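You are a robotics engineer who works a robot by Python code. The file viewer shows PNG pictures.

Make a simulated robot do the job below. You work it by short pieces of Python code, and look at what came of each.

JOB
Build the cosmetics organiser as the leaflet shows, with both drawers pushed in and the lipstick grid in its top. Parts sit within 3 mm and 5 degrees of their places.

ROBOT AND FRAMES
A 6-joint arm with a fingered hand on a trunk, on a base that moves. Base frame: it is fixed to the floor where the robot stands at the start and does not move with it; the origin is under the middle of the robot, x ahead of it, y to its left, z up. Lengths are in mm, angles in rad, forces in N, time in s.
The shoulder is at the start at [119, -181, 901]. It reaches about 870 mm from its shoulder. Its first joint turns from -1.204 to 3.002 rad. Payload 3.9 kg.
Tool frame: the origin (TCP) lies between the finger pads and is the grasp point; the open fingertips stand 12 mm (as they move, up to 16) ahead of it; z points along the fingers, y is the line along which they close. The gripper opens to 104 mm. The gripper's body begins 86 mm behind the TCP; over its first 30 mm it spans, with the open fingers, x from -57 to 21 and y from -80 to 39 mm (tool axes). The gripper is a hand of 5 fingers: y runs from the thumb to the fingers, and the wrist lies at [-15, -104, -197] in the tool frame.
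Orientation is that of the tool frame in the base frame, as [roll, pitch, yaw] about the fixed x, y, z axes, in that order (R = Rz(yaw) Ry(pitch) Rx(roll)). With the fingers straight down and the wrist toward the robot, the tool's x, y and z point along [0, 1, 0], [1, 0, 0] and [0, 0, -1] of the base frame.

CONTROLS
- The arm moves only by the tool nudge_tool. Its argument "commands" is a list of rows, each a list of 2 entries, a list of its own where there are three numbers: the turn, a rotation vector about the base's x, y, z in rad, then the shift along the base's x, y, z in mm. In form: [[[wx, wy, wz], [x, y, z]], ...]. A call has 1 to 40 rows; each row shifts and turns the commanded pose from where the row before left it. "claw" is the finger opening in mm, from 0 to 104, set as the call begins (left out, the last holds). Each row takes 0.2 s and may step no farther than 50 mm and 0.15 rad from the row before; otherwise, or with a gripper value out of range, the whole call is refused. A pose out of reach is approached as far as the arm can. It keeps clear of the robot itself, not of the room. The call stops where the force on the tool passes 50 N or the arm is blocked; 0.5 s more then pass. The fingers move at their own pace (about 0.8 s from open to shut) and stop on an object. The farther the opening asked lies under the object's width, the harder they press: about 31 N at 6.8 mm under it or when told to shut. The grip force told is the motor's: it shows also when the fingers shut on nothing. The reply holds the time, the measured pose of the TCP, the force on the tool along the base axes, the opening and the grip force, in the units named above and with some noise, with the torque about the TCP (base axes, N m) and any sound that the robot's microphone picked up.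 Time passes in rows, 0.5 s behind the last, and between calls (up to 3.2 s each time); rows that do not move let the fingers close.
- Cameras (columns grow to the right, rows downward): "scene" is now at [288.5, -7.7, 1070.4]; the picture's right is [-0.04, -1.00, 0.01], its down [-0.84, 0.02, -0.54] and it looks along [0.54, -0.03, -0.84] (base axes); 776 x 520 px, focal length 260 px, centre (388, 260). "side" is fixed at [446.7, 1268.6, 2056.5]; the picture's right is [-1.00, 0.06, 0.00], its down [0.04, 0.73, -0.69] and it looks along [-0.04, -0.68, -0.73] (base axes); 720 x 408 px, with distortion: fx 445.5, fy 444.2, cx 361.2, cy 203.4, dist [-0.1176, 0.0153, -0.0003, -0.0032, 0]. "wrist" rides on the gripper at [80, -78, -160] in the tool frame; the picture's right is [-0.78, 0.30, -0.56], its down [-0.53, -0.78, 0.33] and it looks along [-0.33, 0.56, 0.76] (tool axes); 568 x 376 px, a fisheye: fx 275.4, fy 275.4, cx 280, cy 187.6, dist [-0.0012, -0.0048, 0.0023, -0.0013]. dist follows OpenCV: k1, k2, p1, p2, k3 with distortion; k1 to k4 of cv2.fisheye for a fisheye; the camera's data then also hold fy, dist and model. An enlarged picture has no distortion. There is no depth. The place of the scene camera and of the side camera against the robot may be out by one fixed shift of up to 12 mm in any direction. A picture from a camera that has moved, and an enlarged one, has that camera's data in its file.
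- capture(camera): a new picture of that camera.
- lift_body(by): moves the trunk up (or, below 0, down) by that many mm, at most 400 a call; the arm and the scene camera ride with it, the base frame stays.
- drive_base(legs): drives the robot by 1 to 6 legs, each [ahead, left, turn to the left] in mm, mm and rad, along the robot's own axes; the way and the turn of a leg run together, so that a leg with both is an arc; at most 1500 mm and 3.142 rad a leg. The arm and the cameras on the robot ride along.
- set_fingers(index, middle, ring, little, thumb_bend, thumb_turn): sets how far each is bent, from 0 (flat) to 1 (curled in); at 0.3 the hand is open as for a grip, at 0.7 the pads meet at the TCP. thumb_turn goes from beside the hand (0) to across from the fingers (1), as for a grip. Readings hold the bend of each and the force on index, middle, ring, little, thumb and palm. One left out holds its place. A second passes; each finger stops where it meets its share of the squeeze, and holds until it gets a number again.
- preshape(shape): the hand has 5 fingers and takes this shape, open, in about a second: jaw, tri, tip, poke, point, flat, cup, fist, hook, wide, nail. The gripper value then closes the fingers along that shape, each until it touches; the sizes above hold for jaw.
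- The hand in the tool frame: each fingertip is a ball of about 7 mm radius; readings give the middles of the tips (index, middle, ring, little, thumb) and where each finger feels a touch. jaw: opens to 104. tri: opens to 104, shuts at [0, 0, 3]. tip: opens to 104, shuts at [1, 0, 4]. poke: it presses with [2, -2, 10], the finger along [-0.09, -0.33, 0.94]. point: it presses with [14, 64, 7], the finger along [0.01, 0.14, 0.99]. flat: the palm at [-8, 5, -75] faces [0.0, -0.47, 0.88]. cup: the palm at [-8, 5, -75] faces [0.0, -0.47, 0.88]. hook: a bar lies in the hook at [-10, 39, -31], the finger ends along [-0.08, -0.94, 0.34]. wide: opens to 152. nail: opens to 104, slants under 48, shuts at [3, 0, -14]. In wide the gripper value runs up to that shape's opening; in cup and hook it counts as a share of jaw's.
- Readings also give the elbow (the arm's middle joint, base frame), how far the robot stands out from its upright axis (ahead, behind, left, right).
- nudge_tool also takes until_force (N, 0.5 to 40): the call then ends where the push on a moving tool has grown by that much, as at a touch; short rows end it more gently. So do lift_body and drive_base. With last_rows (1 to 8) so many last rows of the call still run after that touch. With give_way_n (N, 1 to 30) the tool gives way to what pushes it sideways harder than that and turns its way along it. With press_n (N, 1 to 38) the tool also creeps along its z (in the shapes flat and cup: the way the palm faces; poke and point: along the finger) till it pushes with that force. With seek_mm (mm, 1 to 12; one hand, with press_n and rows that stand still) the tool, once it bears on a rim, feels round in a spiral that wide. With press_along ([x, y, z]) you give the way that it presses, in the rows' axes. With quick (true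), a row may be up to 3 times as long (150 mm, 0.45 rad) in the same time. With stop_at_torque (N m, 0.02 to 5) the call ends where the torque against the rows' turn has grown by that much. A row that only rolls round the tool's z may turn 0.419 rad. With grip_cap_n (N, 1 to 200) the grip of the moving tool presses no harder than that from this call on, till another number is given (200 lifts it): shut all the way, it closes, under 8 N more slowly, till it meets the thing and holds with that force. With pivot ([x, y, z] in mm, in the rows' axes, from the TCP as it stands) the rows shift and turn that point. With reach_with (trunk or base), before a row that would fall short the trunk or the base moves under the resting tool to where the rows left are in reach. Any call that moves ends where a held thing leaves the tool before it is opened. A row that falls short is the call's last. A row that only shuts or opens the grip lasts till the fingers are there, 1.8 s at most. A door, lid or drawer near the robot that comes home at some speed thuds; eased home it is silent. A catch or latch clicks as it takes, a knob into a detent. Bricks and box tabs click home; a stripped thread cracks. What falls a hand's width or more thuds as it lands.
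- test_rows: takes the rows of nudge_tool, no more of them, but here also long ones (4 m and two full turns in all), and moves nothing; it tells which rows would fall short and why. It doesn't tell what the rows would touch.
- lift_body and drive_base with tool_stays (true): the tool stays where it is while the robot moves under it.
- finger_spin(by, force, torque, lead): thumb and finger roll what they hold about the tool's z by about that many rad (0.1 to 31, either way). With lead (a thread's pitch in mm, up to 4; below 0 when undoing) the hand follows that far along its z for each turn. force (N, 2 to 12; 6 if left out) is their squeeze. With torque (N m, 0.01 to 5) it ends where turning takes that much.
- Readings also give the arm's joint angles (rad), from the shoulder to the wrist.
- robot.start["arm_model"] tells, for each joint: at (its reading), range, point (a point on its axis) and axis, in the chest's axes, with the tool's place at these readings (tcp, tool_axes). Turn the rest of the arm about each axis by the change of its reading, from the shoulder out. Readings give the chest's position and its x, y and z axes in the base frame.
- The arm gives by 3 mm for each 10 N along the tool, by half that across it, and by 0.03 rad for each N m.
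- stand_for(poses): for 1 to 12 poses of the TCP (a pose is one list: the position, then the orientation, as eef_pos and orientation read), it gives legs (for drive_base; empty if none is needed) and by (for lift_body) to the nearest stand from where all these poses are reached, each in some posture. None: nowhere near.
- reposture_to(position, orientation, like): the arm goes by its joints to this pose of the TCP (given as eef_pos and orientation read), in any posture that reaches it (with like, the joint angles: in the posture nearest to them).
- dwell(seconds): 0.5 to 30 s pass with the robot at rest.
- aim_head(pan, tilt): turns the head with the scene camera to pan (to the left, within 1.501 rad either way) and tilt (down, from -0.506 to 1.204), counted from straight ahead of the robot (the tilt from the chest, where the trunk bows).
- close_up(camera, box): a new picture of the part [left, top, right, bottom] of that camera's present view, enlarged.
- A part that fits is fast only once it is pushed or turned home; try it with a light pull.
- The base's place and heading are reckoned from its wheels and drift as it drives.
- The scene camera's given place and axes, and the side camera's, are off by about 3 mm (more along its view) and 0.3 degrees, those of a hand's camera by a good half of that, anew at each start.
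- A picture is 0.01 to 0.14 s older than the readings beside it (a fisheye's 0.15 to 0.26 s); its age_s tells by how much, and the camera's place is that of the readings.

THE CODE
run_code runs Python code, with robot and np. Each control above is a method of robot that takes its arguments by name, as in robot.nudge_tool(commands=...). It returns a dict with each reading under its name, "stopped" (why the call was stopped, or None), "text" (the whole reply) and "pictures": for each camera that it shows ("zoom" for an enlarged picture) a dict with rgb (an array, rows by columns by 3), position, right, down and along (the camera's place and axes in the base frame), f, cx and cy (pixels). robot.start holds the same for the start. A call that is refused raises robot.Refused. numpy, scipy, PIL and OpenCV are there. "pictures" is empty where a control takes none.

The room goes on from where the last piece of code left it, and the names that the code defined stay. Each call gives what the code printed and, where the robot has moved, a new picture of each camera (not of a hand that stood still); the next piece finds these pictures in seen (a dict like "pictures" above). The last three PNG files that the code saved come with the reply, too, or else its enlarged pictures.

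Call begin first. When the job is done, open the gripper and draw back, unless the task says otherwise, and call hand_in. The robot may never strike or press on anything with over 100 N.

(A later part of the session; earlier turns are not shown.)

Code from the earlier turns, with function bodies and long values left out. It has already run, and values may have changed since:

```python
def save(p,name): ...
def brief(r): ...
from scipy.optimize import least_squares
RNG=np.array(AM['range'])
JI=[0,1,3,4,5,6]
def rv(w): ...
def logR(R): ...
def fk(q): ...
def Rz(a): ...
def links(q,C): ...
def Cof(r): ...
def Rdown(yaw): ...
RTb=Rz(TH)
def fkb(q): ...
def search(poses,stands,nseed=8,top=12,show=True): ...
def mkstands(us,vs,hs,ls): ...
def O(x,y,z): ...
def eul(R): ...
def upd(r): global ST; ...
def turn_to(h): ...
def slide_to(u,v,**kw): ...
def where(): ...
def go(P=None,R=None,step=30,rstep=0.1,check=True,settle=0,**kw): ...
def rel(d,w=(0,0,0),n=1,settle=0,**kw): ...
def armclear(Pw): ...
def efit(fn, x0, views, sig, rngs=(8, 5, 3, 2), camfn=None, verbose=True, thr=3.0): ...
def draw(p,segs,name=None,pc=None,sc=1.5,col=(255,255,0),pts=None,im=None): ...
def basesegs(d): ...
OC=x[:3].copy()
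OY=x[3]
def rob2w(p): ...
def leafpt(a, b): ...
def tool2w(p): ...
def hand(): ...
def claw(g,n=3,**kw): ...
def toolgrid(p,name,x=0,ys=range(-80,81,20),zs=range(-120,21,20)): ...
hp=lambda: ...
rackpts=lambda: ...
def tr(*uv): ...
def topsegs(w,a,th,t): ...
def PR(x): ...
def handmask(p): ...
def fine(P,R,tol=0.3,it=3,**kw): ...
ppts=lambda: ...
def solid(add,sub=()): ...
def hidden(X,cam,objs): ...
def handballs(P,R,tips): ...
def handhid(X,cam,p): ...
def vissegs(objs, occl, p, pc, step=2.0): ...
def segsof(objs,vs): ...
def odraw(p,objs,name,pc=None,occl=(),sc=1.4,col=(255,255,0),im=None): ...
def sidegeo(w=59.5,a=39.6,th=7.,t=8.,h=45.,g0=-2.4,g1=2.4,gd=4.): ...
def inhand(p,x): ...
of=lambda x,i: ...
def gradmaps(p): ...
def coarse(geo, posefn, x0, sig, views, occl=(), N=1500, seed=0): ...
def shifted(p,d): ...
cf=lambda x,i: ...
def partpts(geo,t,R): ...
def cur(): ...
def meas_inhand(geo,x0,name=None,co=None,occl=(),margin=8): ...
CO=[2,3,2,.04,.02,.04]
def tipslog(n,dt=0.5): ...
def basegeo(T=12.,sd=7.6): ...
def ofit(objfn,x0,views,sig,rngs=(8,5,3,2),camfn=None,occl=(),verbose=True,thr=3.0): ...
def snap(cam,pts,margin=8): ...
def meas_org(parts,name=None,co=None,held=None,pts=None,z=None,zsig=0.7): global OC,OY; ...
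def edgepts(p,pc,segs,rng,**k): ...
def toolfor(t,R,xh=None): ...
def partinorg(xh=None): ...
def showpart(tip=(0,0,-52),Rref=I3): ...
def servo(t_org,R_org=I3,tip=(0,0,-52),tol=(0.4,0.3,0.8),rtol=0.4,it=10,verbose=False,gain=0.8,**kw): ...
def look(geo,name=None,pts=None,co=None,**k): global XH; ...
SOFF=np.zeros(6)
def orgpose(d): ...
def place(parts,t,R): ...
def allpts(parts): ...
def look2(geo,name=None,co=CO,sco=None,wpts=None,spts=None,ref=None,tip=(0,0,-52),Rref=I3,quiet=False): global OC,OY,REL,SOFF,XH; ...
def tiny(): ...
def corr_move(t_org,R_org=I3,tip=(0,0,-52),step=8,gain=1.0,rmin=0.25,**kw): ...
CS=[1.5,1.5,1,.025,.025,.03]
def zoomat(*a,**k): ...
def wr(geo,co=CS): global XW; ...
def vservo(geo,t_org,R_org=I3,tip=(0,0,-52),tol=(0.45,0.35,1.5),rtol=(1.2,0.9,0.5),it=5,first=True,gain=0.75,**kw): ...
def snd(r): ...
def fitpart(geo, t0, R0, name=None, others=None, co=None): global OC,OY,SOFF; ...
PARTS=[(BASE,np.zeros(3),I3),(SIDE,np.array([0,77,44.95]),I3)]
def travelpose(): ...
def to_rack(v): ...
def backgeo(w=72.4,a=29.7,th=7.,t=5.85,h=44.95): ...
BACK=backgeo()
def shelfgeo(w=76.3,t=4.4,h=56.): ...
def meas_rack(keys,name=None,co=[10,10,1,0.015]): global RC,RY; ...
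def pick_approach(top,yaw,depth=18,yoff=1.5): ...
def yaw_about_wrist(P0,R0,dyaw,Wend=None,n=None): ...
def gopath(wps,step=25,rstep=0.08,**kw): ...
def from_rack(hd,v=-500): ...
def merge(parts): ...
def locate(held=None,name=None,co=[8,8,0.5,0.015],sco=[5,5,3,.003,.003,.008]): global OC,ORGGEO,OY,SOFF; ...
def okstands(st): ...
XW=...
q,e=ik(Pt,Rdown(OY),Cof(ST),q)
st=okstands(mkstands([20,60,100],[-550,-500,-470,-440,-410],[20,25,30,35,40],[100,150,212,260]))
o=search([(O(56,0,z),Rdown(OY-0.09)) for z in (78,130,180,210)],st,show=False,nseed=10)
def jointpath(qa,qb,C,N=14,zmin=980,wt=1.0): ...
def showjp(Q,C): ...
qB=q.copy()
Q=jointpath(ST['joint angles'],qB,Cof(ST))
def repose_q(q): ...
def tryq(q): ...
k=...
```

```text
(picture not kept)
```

```python
def rows_for(Qs,sub=3):
    C=Cof(ST);Qs=np.array(Qs);Qf=np.concatenate([np.linspace(Qs[i],Qs[i+1],sub,endpoint=False) for i in range(len(Qs)-1)]+[Qs[-1:]])
    p,R,_,_=fkb(Qf);p=C[0]+p@C[1].T;R=C[1]@R
    return [[logR(R[i+1]@R[i].T).tolist(),(p[i+1]-p[i]).tolist()] for i in range(len(p)-1)]
rows=rows_for([ST['joint angles']]+list(Q[5:]),3)
r=robot.test_rows(commands=rows);print(r['text'])
r=robot.test_rows(commands=rows[:9]);print(r['text'])
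```

```text
every row is in reach
fingertips at the last pose, as now bent (base frame): [[564.0, -526.0, 1119.0], [573.0, -542.0, 1121.0], [566.0, -563.0, 1177.0], [571.0, -573.0, 1184.0], [553.0, -539.0, 1121.0]]
every row is in reach
fingertips at the last pose, as now bent (base frame): [[591.0, -498.0, 1085.0], [600.0, -514.0, 1087.0], [583.0, -543.0, 1136.0], [587.0, -553.0, 1143.0], [581.0, -512.0, 1083.0]]
at 359 s; pictures: scene, wrist, side
```

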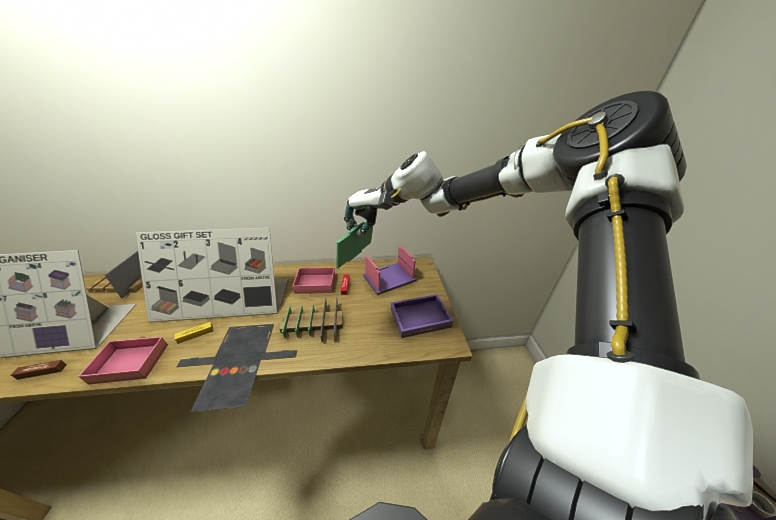

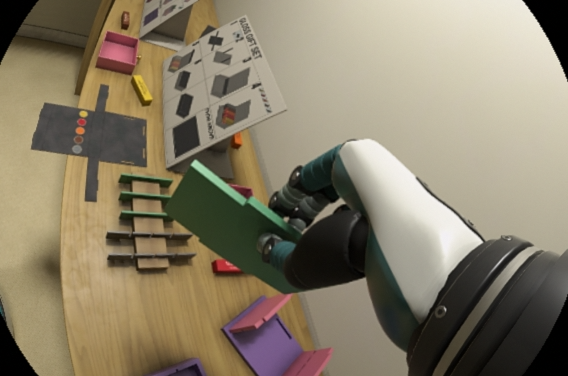

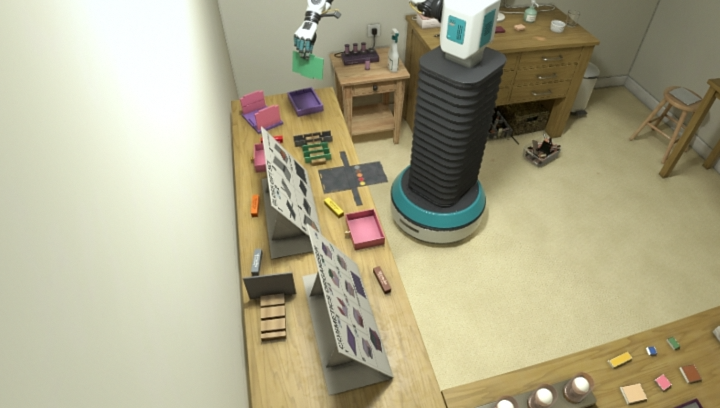

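```python
for i in range(0,9,3):
    r=upd(robot.nudge_tool(commands=rows[i:i+3]));print(r['stopped'],np.array(r['joint angles'])[JI],r['grasp_force'])
where();tiny()
```

```text
None [-0.56  2.12  1.66  0.37  0.1   1.59] 10.6
None [-0.52  2.02  1.77  0.49 -0.15  1.51] 10.9
None [-0.42  1.91  1.87  0.64 -0.42  1.37] 10.5
robot uv [-224.27 -519.24] hd 43.9 lift 322.0 q [-0.42  1.91  1.87  0.64 -0.42  1.37] tcp uv [ 487.57 -605.46 1084.6 ] elbow uv [ 130.44 -879.01 1350.8 ]
at 362 s; pictures: scene, wrist, side, t.png
```

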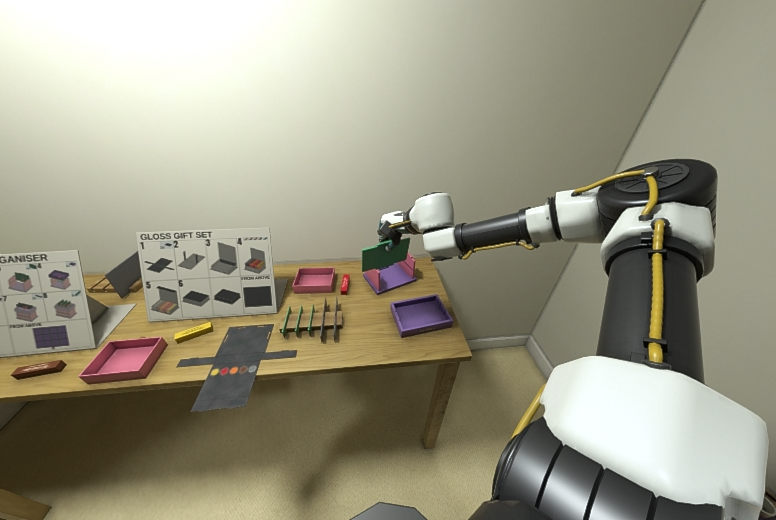

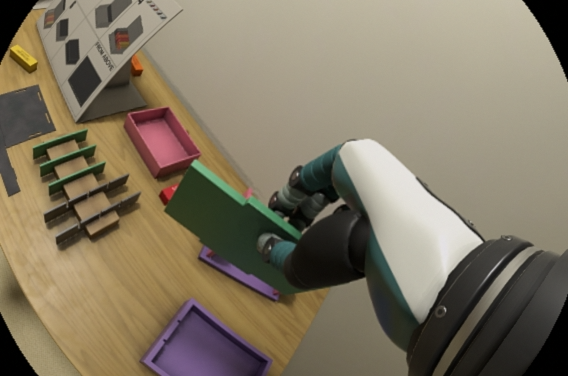

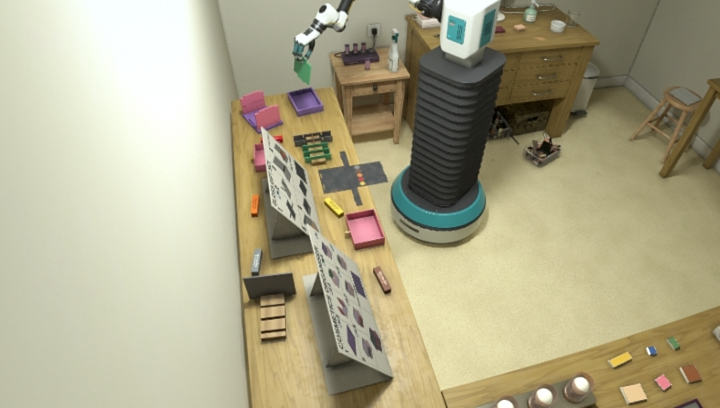

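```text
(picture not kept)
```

```python
def runq(Qs,sub=3):
    for qk in Qs:
        rows=rows_for([ST['joint angles'],qk],sub)
        r=upd(robot.nudge_tool(commands=rows));dq=np.abs(np.array(r['joint angles'])-qk).max()
        print(r['stopped'],np.array(r['joint angles'])[JI],'dq %.2f'%dq,r['grasp_force'])
        if r['stopped'] or dq>0.3: return False
    return True
if not tryq(Q[14]): print(runq(Q[8:]))
where();tiny()
```

```text
refused [ 0.65  0.87  1.83  0.77 -1.75  0.33] it found no way there; nothing moved
None [-0.29  1.78  1.93  0.79 -0.65  1.21] dq 0.01 10.7
None [-0.15  1.64  1.96  0.84 -0.86  1.09] dq 0.01 11.5
None [-0.01  1.51  1.97  0.9  -1.06  0.95] dq 0.03 10.7
None [ 0.16  1.36  1.96  0.9  -1.23  0.81] dq 0.03 11.0
None [ 0.35  1.15  1.92  0.85 -1.45  0.63] dq 0.02 10.6
None [ 0.49  1.03  1.88  0.84 -1.58  0.5 ] dq 0.01 10.9
None [ 0.65  0.86  1.83  0.76 -1.75  0.33] dq 0.01 10.9
True
robot uv [-224.27 -519.24] hd 43.9 lift 322.0 q [ 0.65  0.86  1.83  0.76 -1.75  0.33] tcp uv [ 455.3  -626.07 1120.2 ] elbow uv [ 158.6  -782.12 1105.1 ]
at 371 s; pictures: scene, wrist, side, t.png
```

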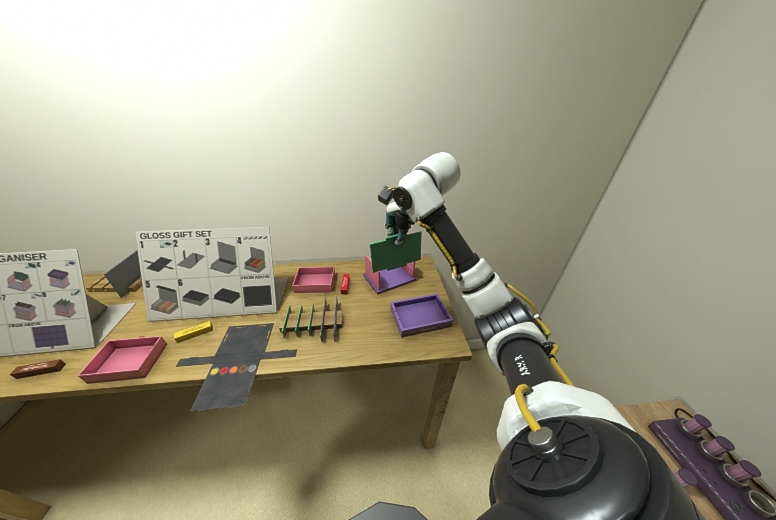

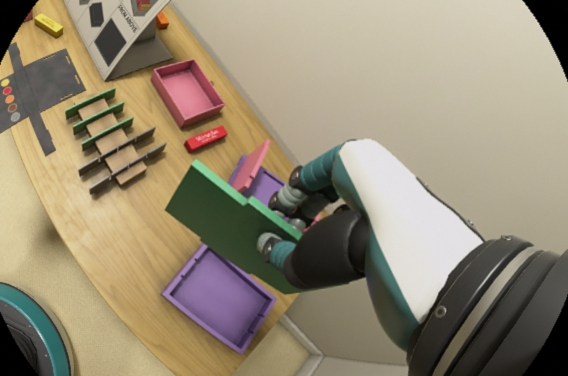

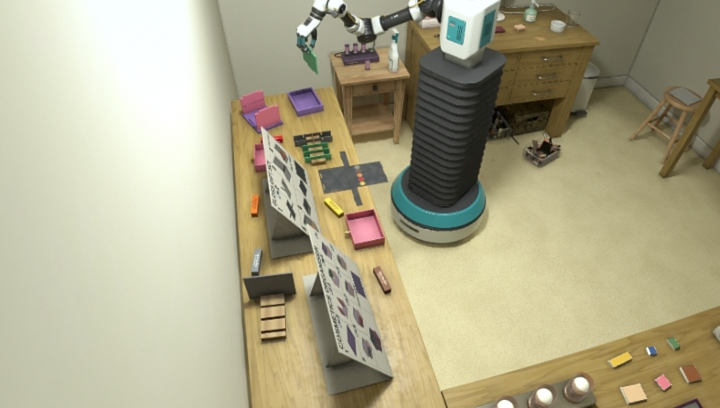

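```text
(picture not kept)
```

```python
slide_to(50,-520);where()
upd(robot.aim_head(pan=-0.65,tilt=0.75))
go(O(56,0,240),Rdown(OY-0.09),settle=2);where()
wr(BACK,CO);XH=XW.copy()
locate(BACK,'ab',co=[10,10,0.5,0.02],sco=[7,7,4,.003,.003,.008])
```

```text
robot uv [  54.41 -522.99] hd 43.9 lift 319.0 q [ 0.65  0.86  1.83  0.76 -1.75  0.33] tcp uv [ 732.71 -632.44 1118.7 ] elbow uv [ 434.41 -788.92 1104.  ]
robot uv [  54.41 -522.99] hd 43.9 lift 319.0 q [ 0.59  0.68  1.68  0.52 -1.6   0.29] tcp uv [ 760.81 -612.42 1035.3 ] elbow uv [ 420.53 -749.   1060.5 ]
375.8 [ 1.26  1.81 35.6 ] [ 2.95 -2.23  7.55] [(205, 0.05, 0.99)] [ 6.8  4.1 10.9]
fit [(426, 0.23, 0.92)] coarse 0.85 org [ 810.43 -506.36  795.81] 32.48 delta [ 1.38 -4.33  0.42]
fit [(714, 0.28, 0.92)] coarse 0.85 SOFF [-1.97  2.16 11.6 ] [ 0.21 -0.35  0.08]
at 376 s; pictures: scene, wrist, side, a.png, b.png
```

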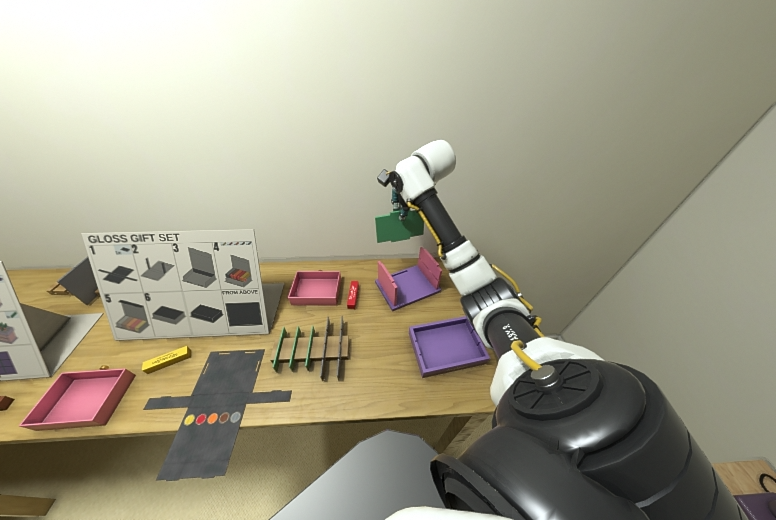

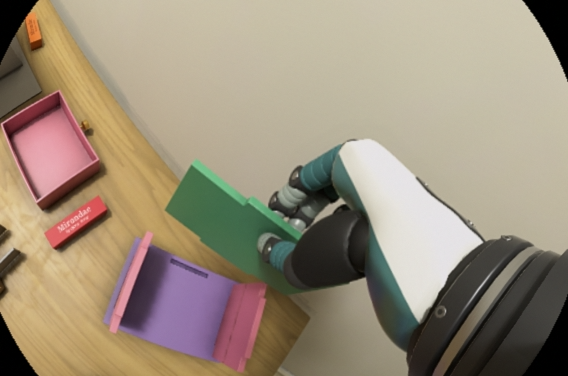

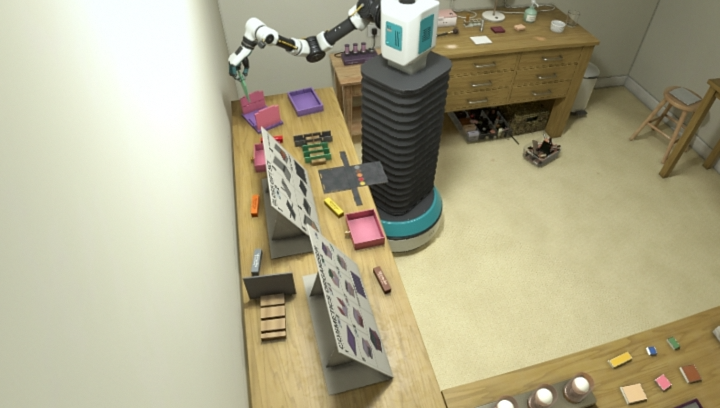

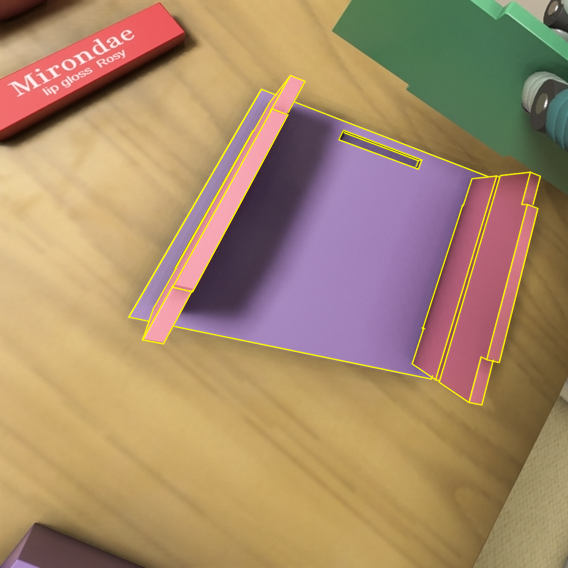

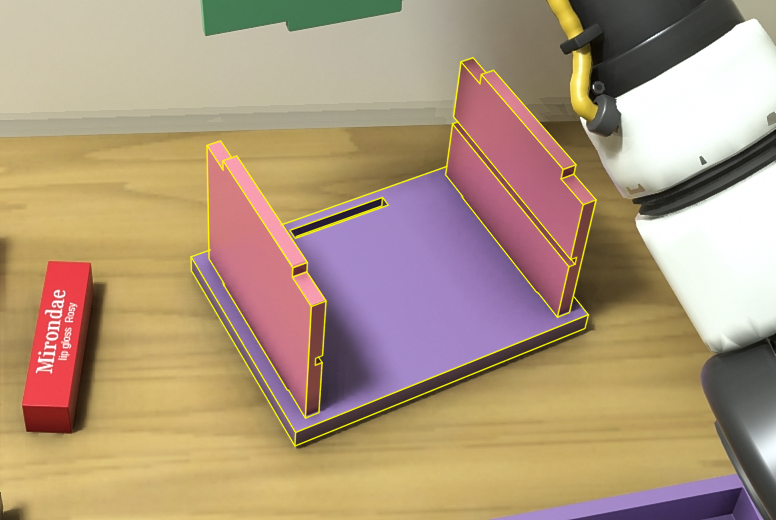

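```python
def armballs():
    L=links(ST['joint angles'],Cof(ST));c=[];r=[]
    for a,b,ra,rb in[(L[1],L[3],55,55),(L[3],L[4],55,48),(L[4],L[5],38,40),(L[5],L[5],62,62),(L[5],tool2w([-10,-50,-135]),45,38),(tool2w([80,-78,-165]),tool2w([30,-80,-160]),24,12)]:
        for s in np.linspace(0,1,9): c.append(a+(b-a)*s);r.append(ra+(rb-ra)*s)
    return np.array(c),np.array(r)
def handhid(X,cam,p):
    if 'tool' not in p: return np.zeros(len(X),bool)
    c,r=handballs(*p['tool'],p['tips'])
    if p['cam']!='wrist' and 'arm' in p: c=np.r_[c,p['arm'][0]];r=np.r_[r,p['arm'][1]]
    if p['cam']=='scene': c=c+SOFF[:3]
    d=X-cam;L=np.linalg.norm(d,axis=1);d/=L[:,None]
    s=(c-cam)@d.T;s=np.clip(s,0,L[None]);dist=np.linalg.norm(cam+s[...,None]*d[None]-c[:,None],axis=2)
    return (dist<r[:,None]).any(0)
_zb=zoomat
def zoomat(*a,**k):
    z=_zb(*a,**k);z['arm']=armballs();return z
RB=Rz(-np.pi/2)
P,R=toolfor(O(56.1,0,52+95),Rz(OY)@RB);go(P,R,step=12,settle=2,until_force=3);where()
look2(BACK,'ab',Rref=RB);
```

```text
robot uv [  54.41 -522.99] hd 43.9 lift 319.0 q [ 0.39  0.81  1.67  0.77 -1.3   0.15] tcp uv [ 759.94 -621.4   977.5 ] elbow uv [ 393.46 -800.59 1060.3 ]
fit [(489, 0.15, 0.93), (807, 0.26, 0.89)] tip [56.87  0.46 93.35] rot [-0.05 -0.03 -0.18] | inhand [ 0.99  2.24 36.  ] [ 3.05 -2.32  7.51] dorg [-0.93  0.88 -0.07]
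at 379 s; pictures: scene, wrist, side, a.png, b.png
```

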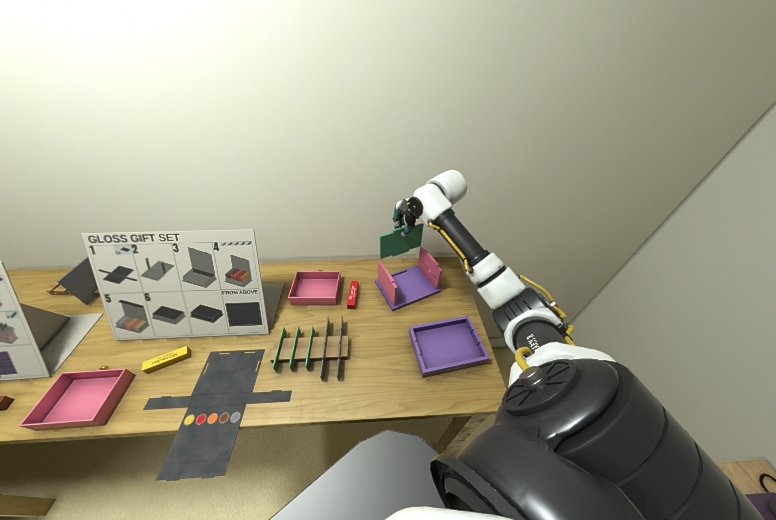

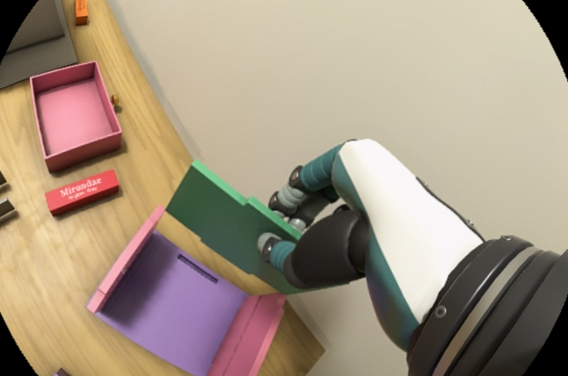

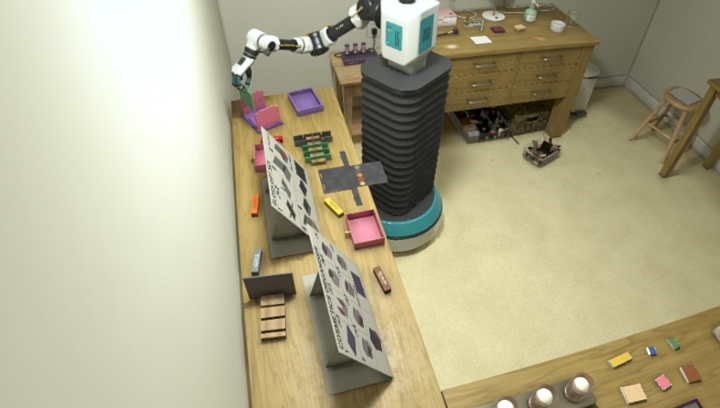

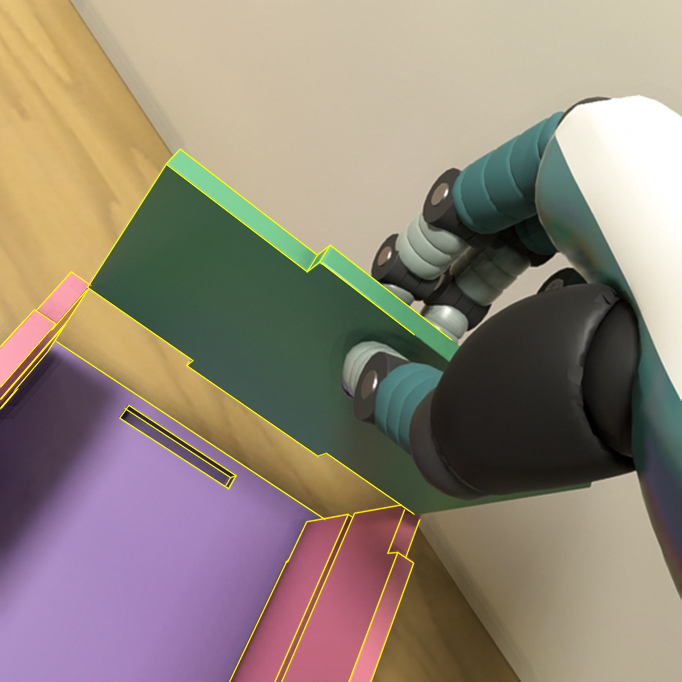

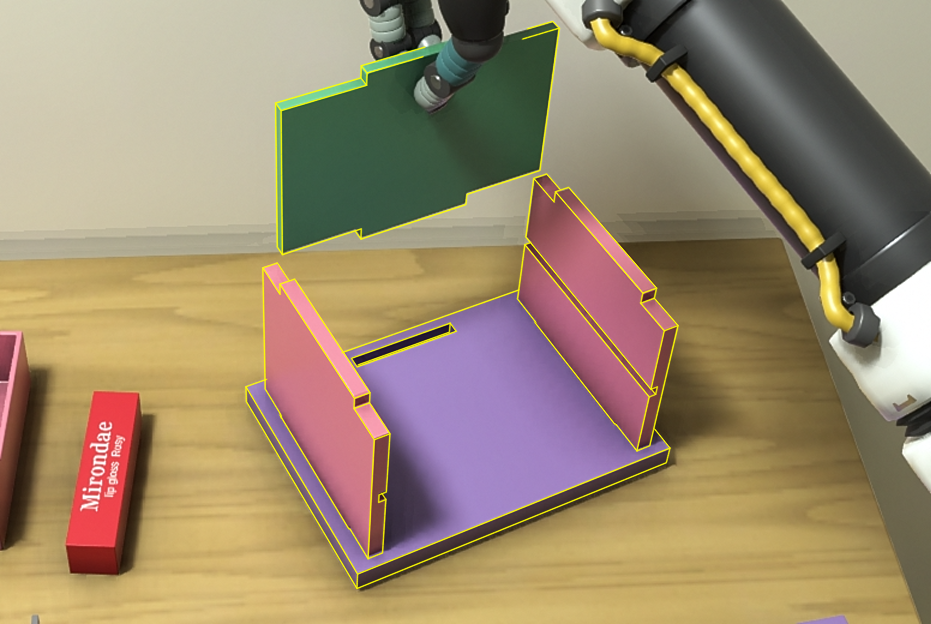

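```python
ok=vservo(BACK,[55.7,0,86.5],RB,first=False,it=6,tol=(1,0.4,1.8));print(ok)
if ok:
    r=rel([0,0,-12],n=6,until_force=2.5,settle=1);print(r['stopped'])
    tp,w=look2(BACK,co=CS,Rref=RB);brief(ST)
    if tp[2]<80 and not r['stopped']:
        for zt in (50,25,8):
            corr_move([56.1,0,zt],RB,rmin=99,step=3,until_force=2.5);tp,w=look2(BACK,co=CS,Rref=RB);brief(ST)
            if ST['stopped']: break
save(look2.z[1],'a.png')
```

```text
err [1.17 0.46 6.85] [-0.05 -0.03 -0.18] [(489, 0.15, 0.93), (807, 0.26, 0.89)]
  err [0.29 0.28 0.24] [ 0.01 -0.56 -0.12] [(537, 0.2, 0.87), (811, 0.23, 0.93)]
True
None
fit [(544, 0.15, 0.93), (832, 0.24, 0.93)] tip [55.73  0.44 75.45] rot [-0.13 -0.48 -0.19] | inhand [ 1.01  1.01 34.57] [ 2.56 -2.4   7.5 ] dorg [ 0.17 -0.67  0.92]
stop: None | pos [ 855.7 -480.2  958.7] ori [3.087, -0.034, 2.264] F [-0.4, 0.2, -0.3] M [0.01, 0.01, 0.01] gap 1.6 gf 11.0
fit [(534, 0.19, 0.91), (864, 0.25, 0.9)] tip [55.63 -0.11 50.31] rot [-0.11 -0.57 -0.26] | inhand [ 1.33  0.88 34.52] [ 2.49 -2.39  7.56] dorg [-0.77 -0.11 -0.47]
stop: None | pos [ 856.7 -481.6  932.7] ori [3.087, -0.034, 2.264] F [1.0, 0.1, -1.5] M [-0.03, 0.01, 0.0] gap 1.6 gf 10.8
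fit [(432, 0.24, 0.84), (839, 0.29, 0.87)] tip [56.37 -0.05 25.13] rot [ 0.17 -0.18 -0.12] | inhand [ 1.7   2.1  35.72] [ 2.93 -2.19  7.42] dorg [1.44 1.42 0.33]
stop: None | pos [ 857.6 -480.2  909.2] ori [3.084, -0.035, 2.264] F [-0.7, -0.3, -1.0] M [0.0, 0.0, 0.0] gap 1.6 gf 10.9
fit [(364, 0.25, 0.84), (700, 0.29, 0.88)] tip [52.18  2.45  7.04] rot [1.43 2.15 0.09] | inhand [ 2.13  0.51 36.65] [ 5.2  -0.69  7.08] dorg [ 0.84 -0.12 -0.44]
stop: None | pos [ 856.6 -480.8  891.6] ori [3.086, -0.035, 2.264] F [0.8, 0.3, -0.5] M [-0.01, -0.03, 0.0] gap 1.6 gf 10.5
at 387 s; pictures: scene, wrist, side, a.png
```

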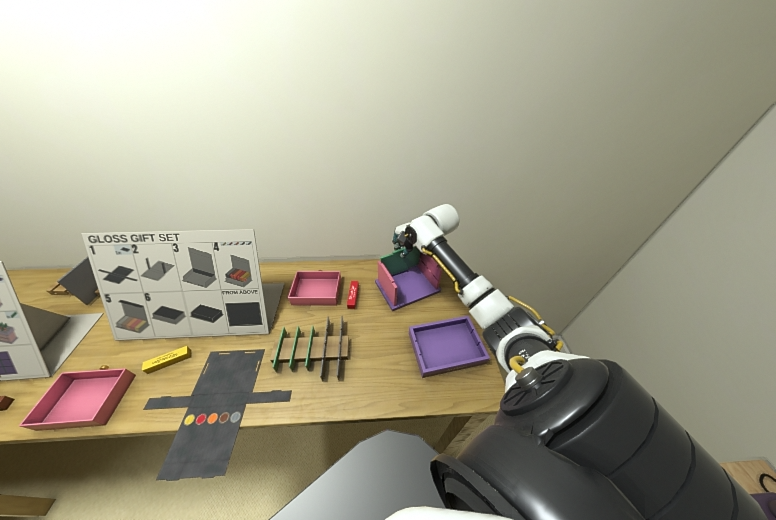

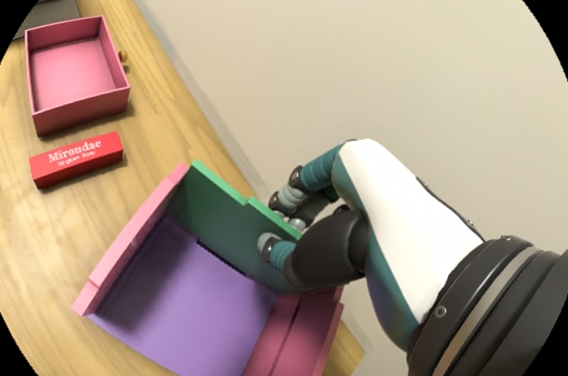

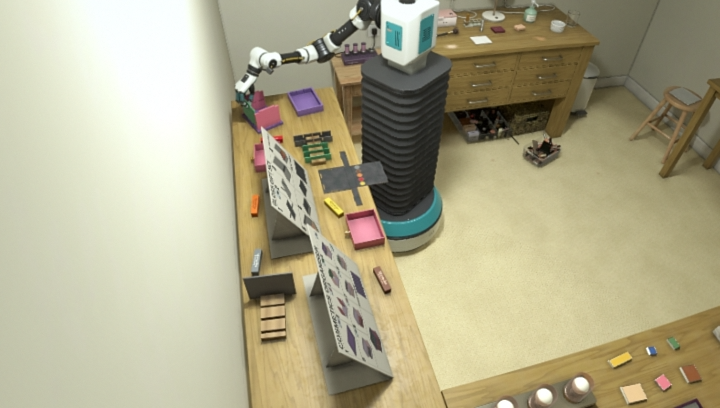

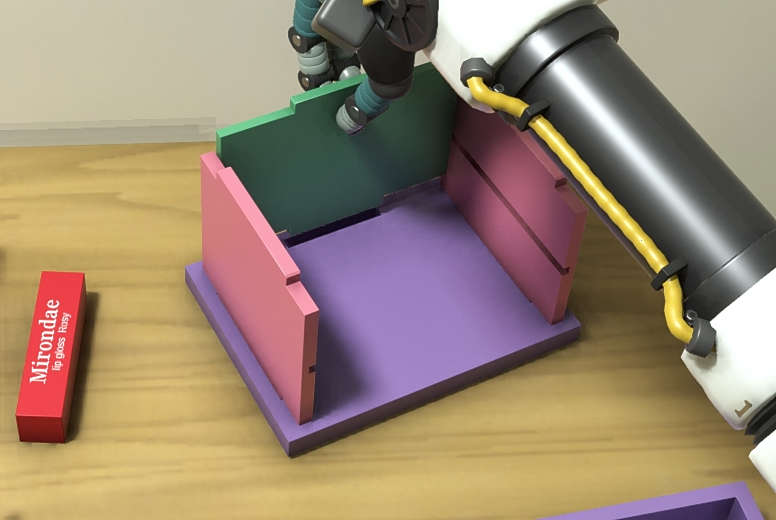

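```python
XH=np.r_[1.3,1.5,35.3,np.radians([2.8,-2.25,7.5])]
look2(BACK,'ab',co=None,Rref=RB);
```

```text
fit [(408, 0.14, 0.92), (703, 0.26, 0.87)] tip [56.27  0.02  8.11] rot [-0.24 -0.35 -0.5 ] | inhand [ 1.41  1.53 35.26] [ 2.79 -2.53  7.69] dorg [-0.86 -0.11  0.31]
at 387 s; pictures: a.png, b.png
```

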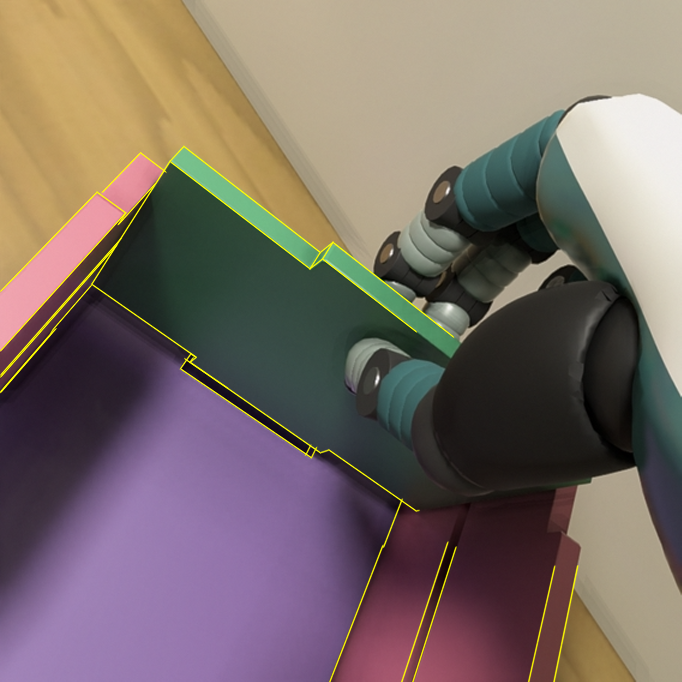

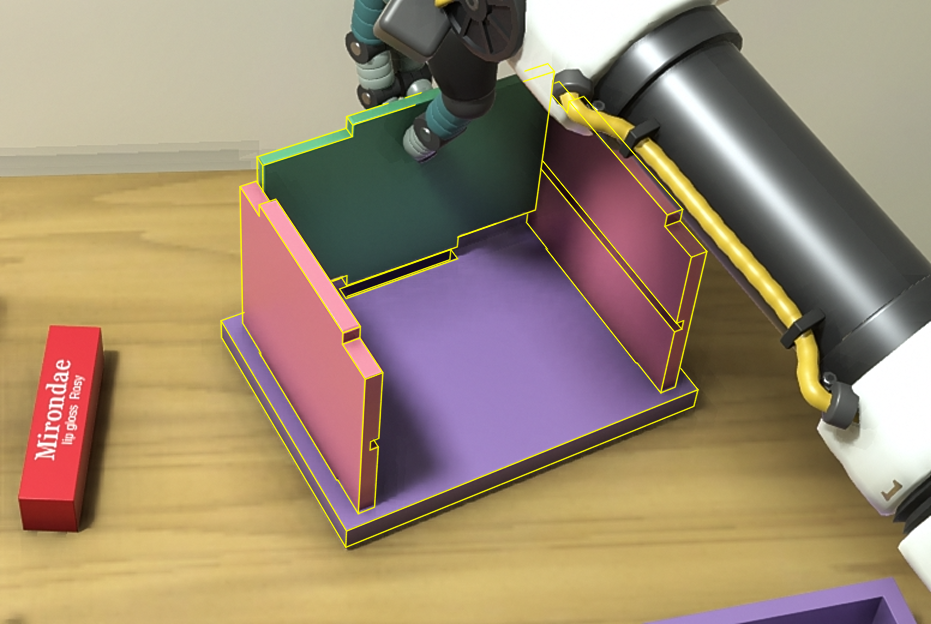

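```python
r=rel([0,0,-13],n=8,until_force=2.5,settle=1);print(r['stopped'])
tp,w=look2(BACK,co=None,Rref=RB);brief(ST)
if tp[2]<-3:
    r=rel([0,0,-5],n=5,until_force=5,settle=2);print(r['stopped']);snd(r)
    look2(BACK,co=None,Rref=RB);brief(ST)
save(look2.z[1],'a.png')
```

```text
None
fit [(310, 0.19, 0.87), (663, 0.28, 0.87)] tip [53.85 -3.4  -3.71] rot [-1.91 -0.13 -1.81] | inhand [ 0.36  0.75 34.24] [ 3.09 -4.26  8.83] dorg [-0.37 -0.96 -1.15]
stop: None | pos [ 856.6 -481.6  878.7] ori [3.086, -0.035, 2.264] F [-0.7, -0.3, -0.6] M [0.0, -0.05, 0.0] gap 1.6 gf 10.4
None
fit [(304, 0.17, 0.87), (668, 0.26, 0.88)] tip [57.54 -0.71 -7.88] rot [-0.27 -0.71 -0.54] | inhand [ 1.37  1.98 34.89] [ 2.54 -2.56  7.7 ] dorg [-0.51  0.2   1.73]
stop: None | pos [ 858.1 -480.   874.7] ori [3.082, -0.033, 2.263] F [-0.2, -1.1, 2.4] M [0.03, -0.04, 0.01] gap 1.8 gf 11.3
at 391 s; pictures: scene, wrist, side, a.png
```

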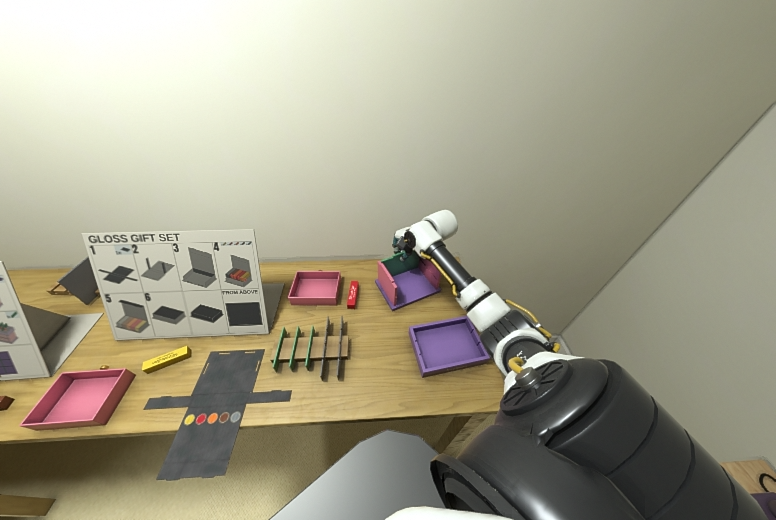

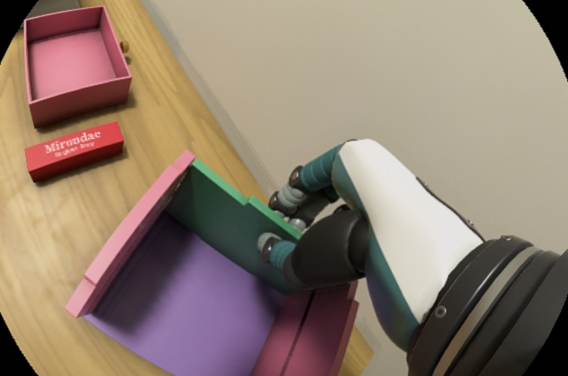

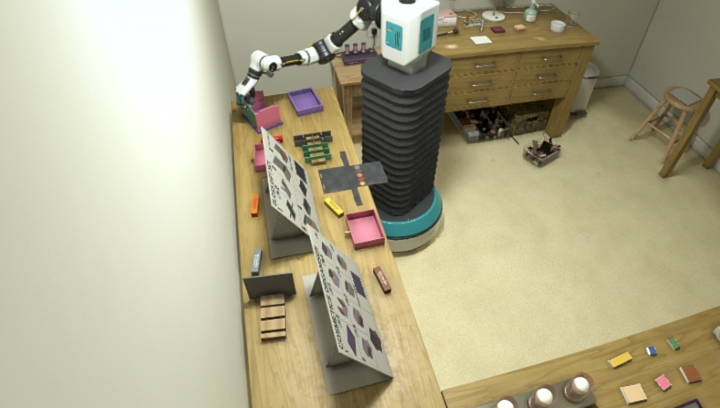

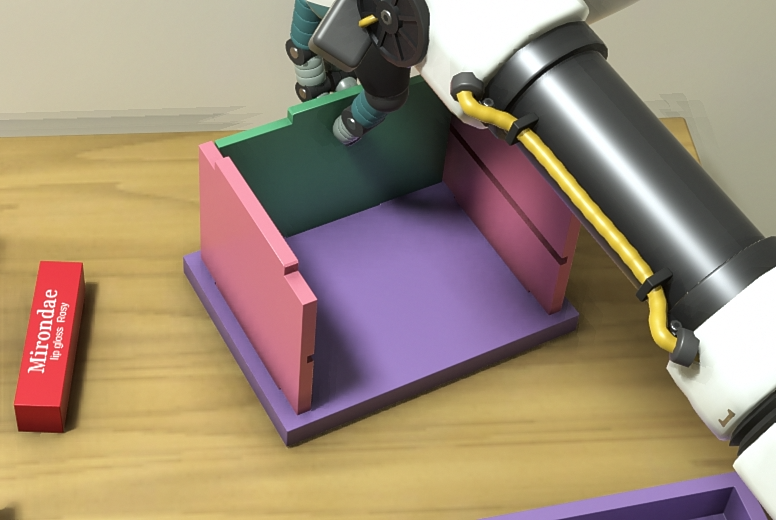

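```python
rel([0,0,1],settle=1)
upd(robot.set_fingers(index=0.57,middle=0.57,thumb_bend=0.57));brief(ST)
rel([0,0,70],n=7,until_force=3,settle=1)
go(O(50,-30,230),Rdown(OY),settle=2)
PARTS.append((BACK,np.array([56.1,0,44.95]),RB))
def fitall(idx,name=None,views=None,sig=(1,1,0.5,.02,.02,.01)):
    global OC,OY,SOFF
    W=place(PARTS,OC,Rz(OY));vs=views or [snap('wrist',allpts(W),margin=6),snap('scene',allpts(W),margin=4)];n=len(idx)
    def objs(x,i):
        ps=list(PARTS)
        for k,j in enumerate(idx): g,t,R=ps[j];ps[j]=(g,t+x[6*k:6*k+3],rv(x[6*k+3:6*k+6])@R)
        return place(ps,*orgpose(x[6*n+6*i:6*n+6*i+6]))
    x0=np.r_[np.zeros(6*n),np.concatenate([SOFF if v['cam']=='scene' else np.zeros(6) for v in vs])]
    x=ofit(objs,x0,vs,list(sig)*n+[2,2,1.5,.005,.005,.01]*len(vs),rngs=(7,5,4,3,2,2));print()
    for k,j in enumerate(idx): print('part',j,'dev',x[6*k:6*k+3],np.degrees(x[6*k+3:6*k+6]))
    if name:
        for i,c in enumerate(name): odraw(vs[i],objs(x,i),c+'.png',sc=1.0)
    d=x[6*n:6*n+6];print('dorg',d[:3],np.degrees(d[5]).round(2))
    if views is None: OC=OC+d[:3];OY=OY+d[5];SOFF=x[6*n+6:6*n+12]-np.r_[d[:3],0,0,d[5]]
    return x
x=fitall([1,2,3],'ab')
```

```text
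stop: None | pos [ 856.7 -481.   874.4] ori [3.083, -0.036, 2.264] F [0.2, -1.0, -0.4] M [0.02, 0.01, 0.0] gap 36.2 gf 0.1
fit [(499, 0.11, 0.96), (778, 0.14, 0.94)] 
part 1 dev [ 0.43 -0.36 -0.15] [-0.21  0.19  0.22]
part 2 dev [ 0.58 -0.47  0.09] [-0.47  0.01  0.1 ]
part 3 dev [ 0.06 -0.24  0.  ] [ 0.   -0.23 -0.19]
dorg [-0.12 -0.57  0.4 ] -0.42
at 397 s; pictures: scene, wrist, side, a.png, b.png
```

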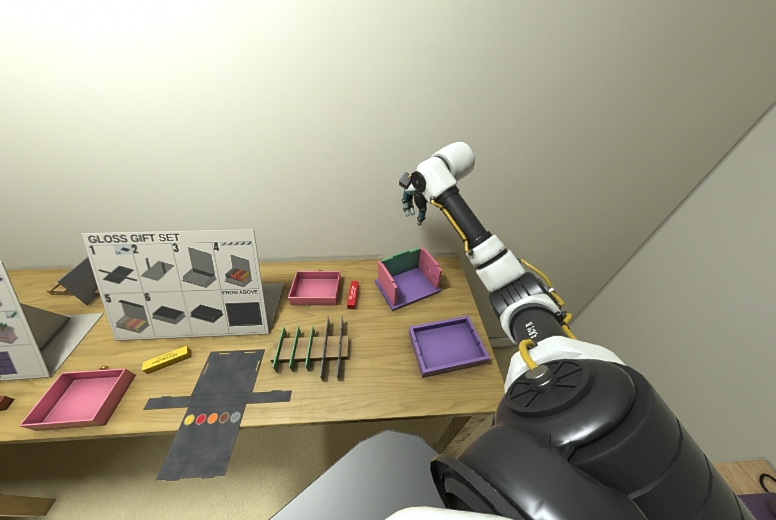

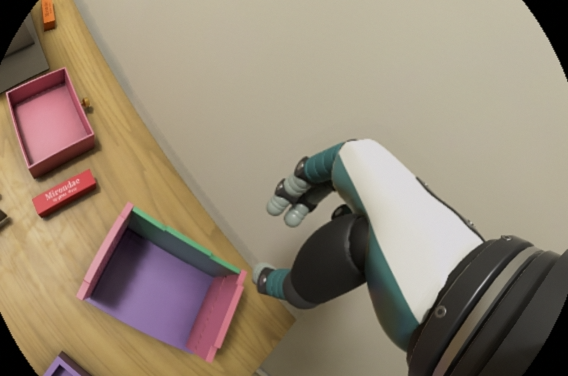

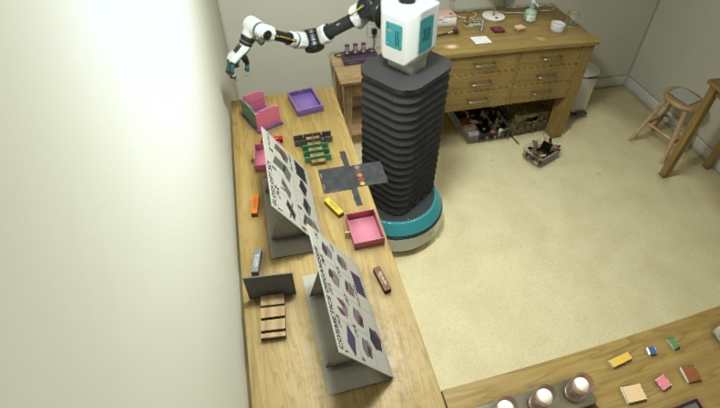

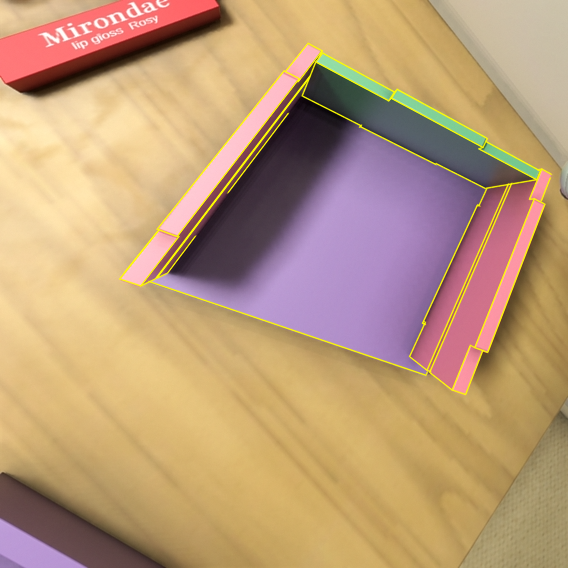

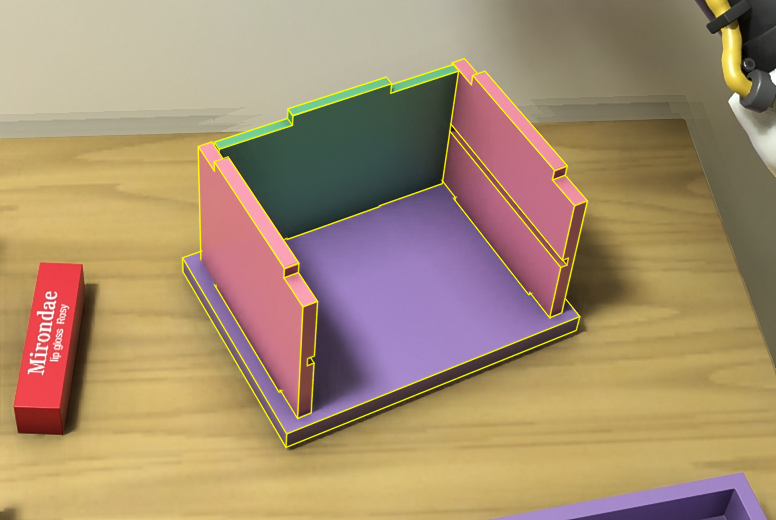

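```python
TC=np.array([604,-634,818.]);TY=np.radians(18)
def Tt(x,y,z): return TC+Rz(TY)@np.array([x,y,z])
trpts=lambda:[Tt(x,y,z) for x in(-68,68) for y in(-93,93) for z in(0,-35)]
TV=[]
for i,(P,yaw) in enumerate([(Tt(60,-40,170),TY+0.2),(Tt(110,-90,130),TY+0.3),(Tt(70,20,140),TY+0.6)]):
    go(P,Rdown(yaw),settle=2);where()
    TV.append(zoomat('wrist',trpts(),name='abc'[i]+'.png',margin=14))
```

```text
sim fails at [ 803.67 -554.5  1014.  ] e [0.15] [ 0.13  1.13  1.95  0.94 -1.31  0.52]
Traceback (most recent call last):
  File "code82", line 7, in <module>
    go(P,Rdown(yaw),settle=2);where()
    ~~^^^^^^^^^^^^^^^^^^^^^^^
  File "code16", line 43, in go
    if not ok: simpath([(P,R)]); raise Exception('path not ok')
                                 ^^^^^^^^^^^^^^^^^^^^^^^^^^^^^^
Exception: path not ok
at 397 s; pictures: none, as the robot has not moved
```

```python
st=okstands(mkstands([-100,-60,-20,20],[-650,-600,-550,-500,-450],[10,20,30,40,50],[320,400]))
poses=[(Tt(0,0,-15),Rdown(TY)),(Tt(0,0,100),Rdown(TY)),(Tt(0,0,190),Rdown(TY)),((Tt(0,0,190)+O(0,0,210))/2,Rdown(TY+0.1)),(O(0,0,200),Rdown(OY)),(O(0,0,105),Rdown(OY))]
o=search(poses,st,top=8)
```

```text
uv [ -20. -600.] hd 30 lift 400 clr 209 mar 0.36 sg 0.17 [-0.05  0.12  1.63 -0.03 -0.96  0.26] [ 0.85  0.1   0.66  0.16 -0.87 -0.15]
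uv [ -20. -450.] hd 20 lift 320 clr 199 mar 0.33 sg 0.16 [ 0.    0.46  1.8   0.38 -1.12  0.15] [ 0.96  0.19  0.79  0.34 -1.13 -0.38]
uv [  20. -550.] hd 20 lift 400 clr 209 mar 0.32 sg 0.24 [-0.06  0.07  1.68  0.04 -0.97  0.05] [ 0.78 -0.    0.81  0.16 -0.96 -0.26]
uv [  20. -450.] hd 20 lift 400 clr 212 mar 0.32 sg 0.17 [-0.12  0.37  1.66  0.32 -0.89  0.08] [ 0.76  0.18  0.84  0.37 -1.01 -0.39]
uv [ -20. -550.] hd 30 lift 400 clr 211 mar 0.32 sg 0.20 [-0.1   0.27  1.65  0.1  -0.93  0.29] [ 0.8   0.19  0.74  0.27 -0.92 -0.22]
uv [ -60. -600.] hd 40 lift 400 clr 212 mar 0.35 sg 0.12 [-0.11  0.34  1.61  0.04 -0.92  0.51] [ 0.89  0.29  0.54  0.28 -0.81 -0.16]
uv [ -20. -500.] hd 30 lift 400 clr 212 mar 0.31 sg 0.12 [-0.16  0.42  1.65  0.23 -0.86  0.32] [ 0.77  0.28  0.78  0.37 -0.95 -0.29]
uv [  20. -500.] hd 20 lift 400 clr 211 mar 0.30 sg 0.23 [-0.09  0.22  1.68  0.18 -0.95  0.07] [ 0.76  0.09  0.85  0.26 -0.99 -0.32]
at 397 s; pictures: none, as the robot has not moved
```

```python
slide_to(-20,-490);turn_to(np.radians(22));where()
upd(robot.aim_head(pan=-0.45,tilt=0.75))
for i,(P,yaw) in enumerate([(Tt(110,-90,150),TY+0.2),(Tt(60,-40,190),TY),(Tt(90,10,140),TY+0.5)]):
    go(P,Rdown(yaw),settle=2);where()
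    TV.append(zoomat('wrist',trpts(),name='abc'[i]+'.png',margin=14))
```

```text
robot uv [ -15.69 -488.09] hd 20.9 lift 319.0 q [ 0.51  0.84  1.66  0.71 -1.49  0.23] tcp uv [ 591.22 -876.28 1029.3 ] elbow uv [ 207.69 -878.61 1078.1 ]
robot uv [ -15.69 -488.09] hd 20.9 lift 319.0 q [ 0.52  0.64  1.59  0.73 -1.45 -0.12] tcp uv [ 606.11 -801.02  967.9 ] elbow uv [ 221.2  -825.55 1043.9 ]
robot uv [ -15.69 -488.09] hd 20.9 lift 319.0 q [ 0.4   0.63  1.97  0.57 -1.63  0.28] tcp uv [ 549.01 -760.89 1009.3 ] elbow uv [ 194.8  -830.75 1023.8 ]
robot uv [ -15.69 -488.09] hd 20.9 lift 319.0 q [ 0.48  0.5   1.75  0.75 -1.56 -0.28] tcp uv [ 572.87 -709.66  957.7 ] elbow uv [ 214.12 -788.56 1013.9 ]
at 406 s; pictures: scene, wrist, side, a.png, b.png, c.png
```

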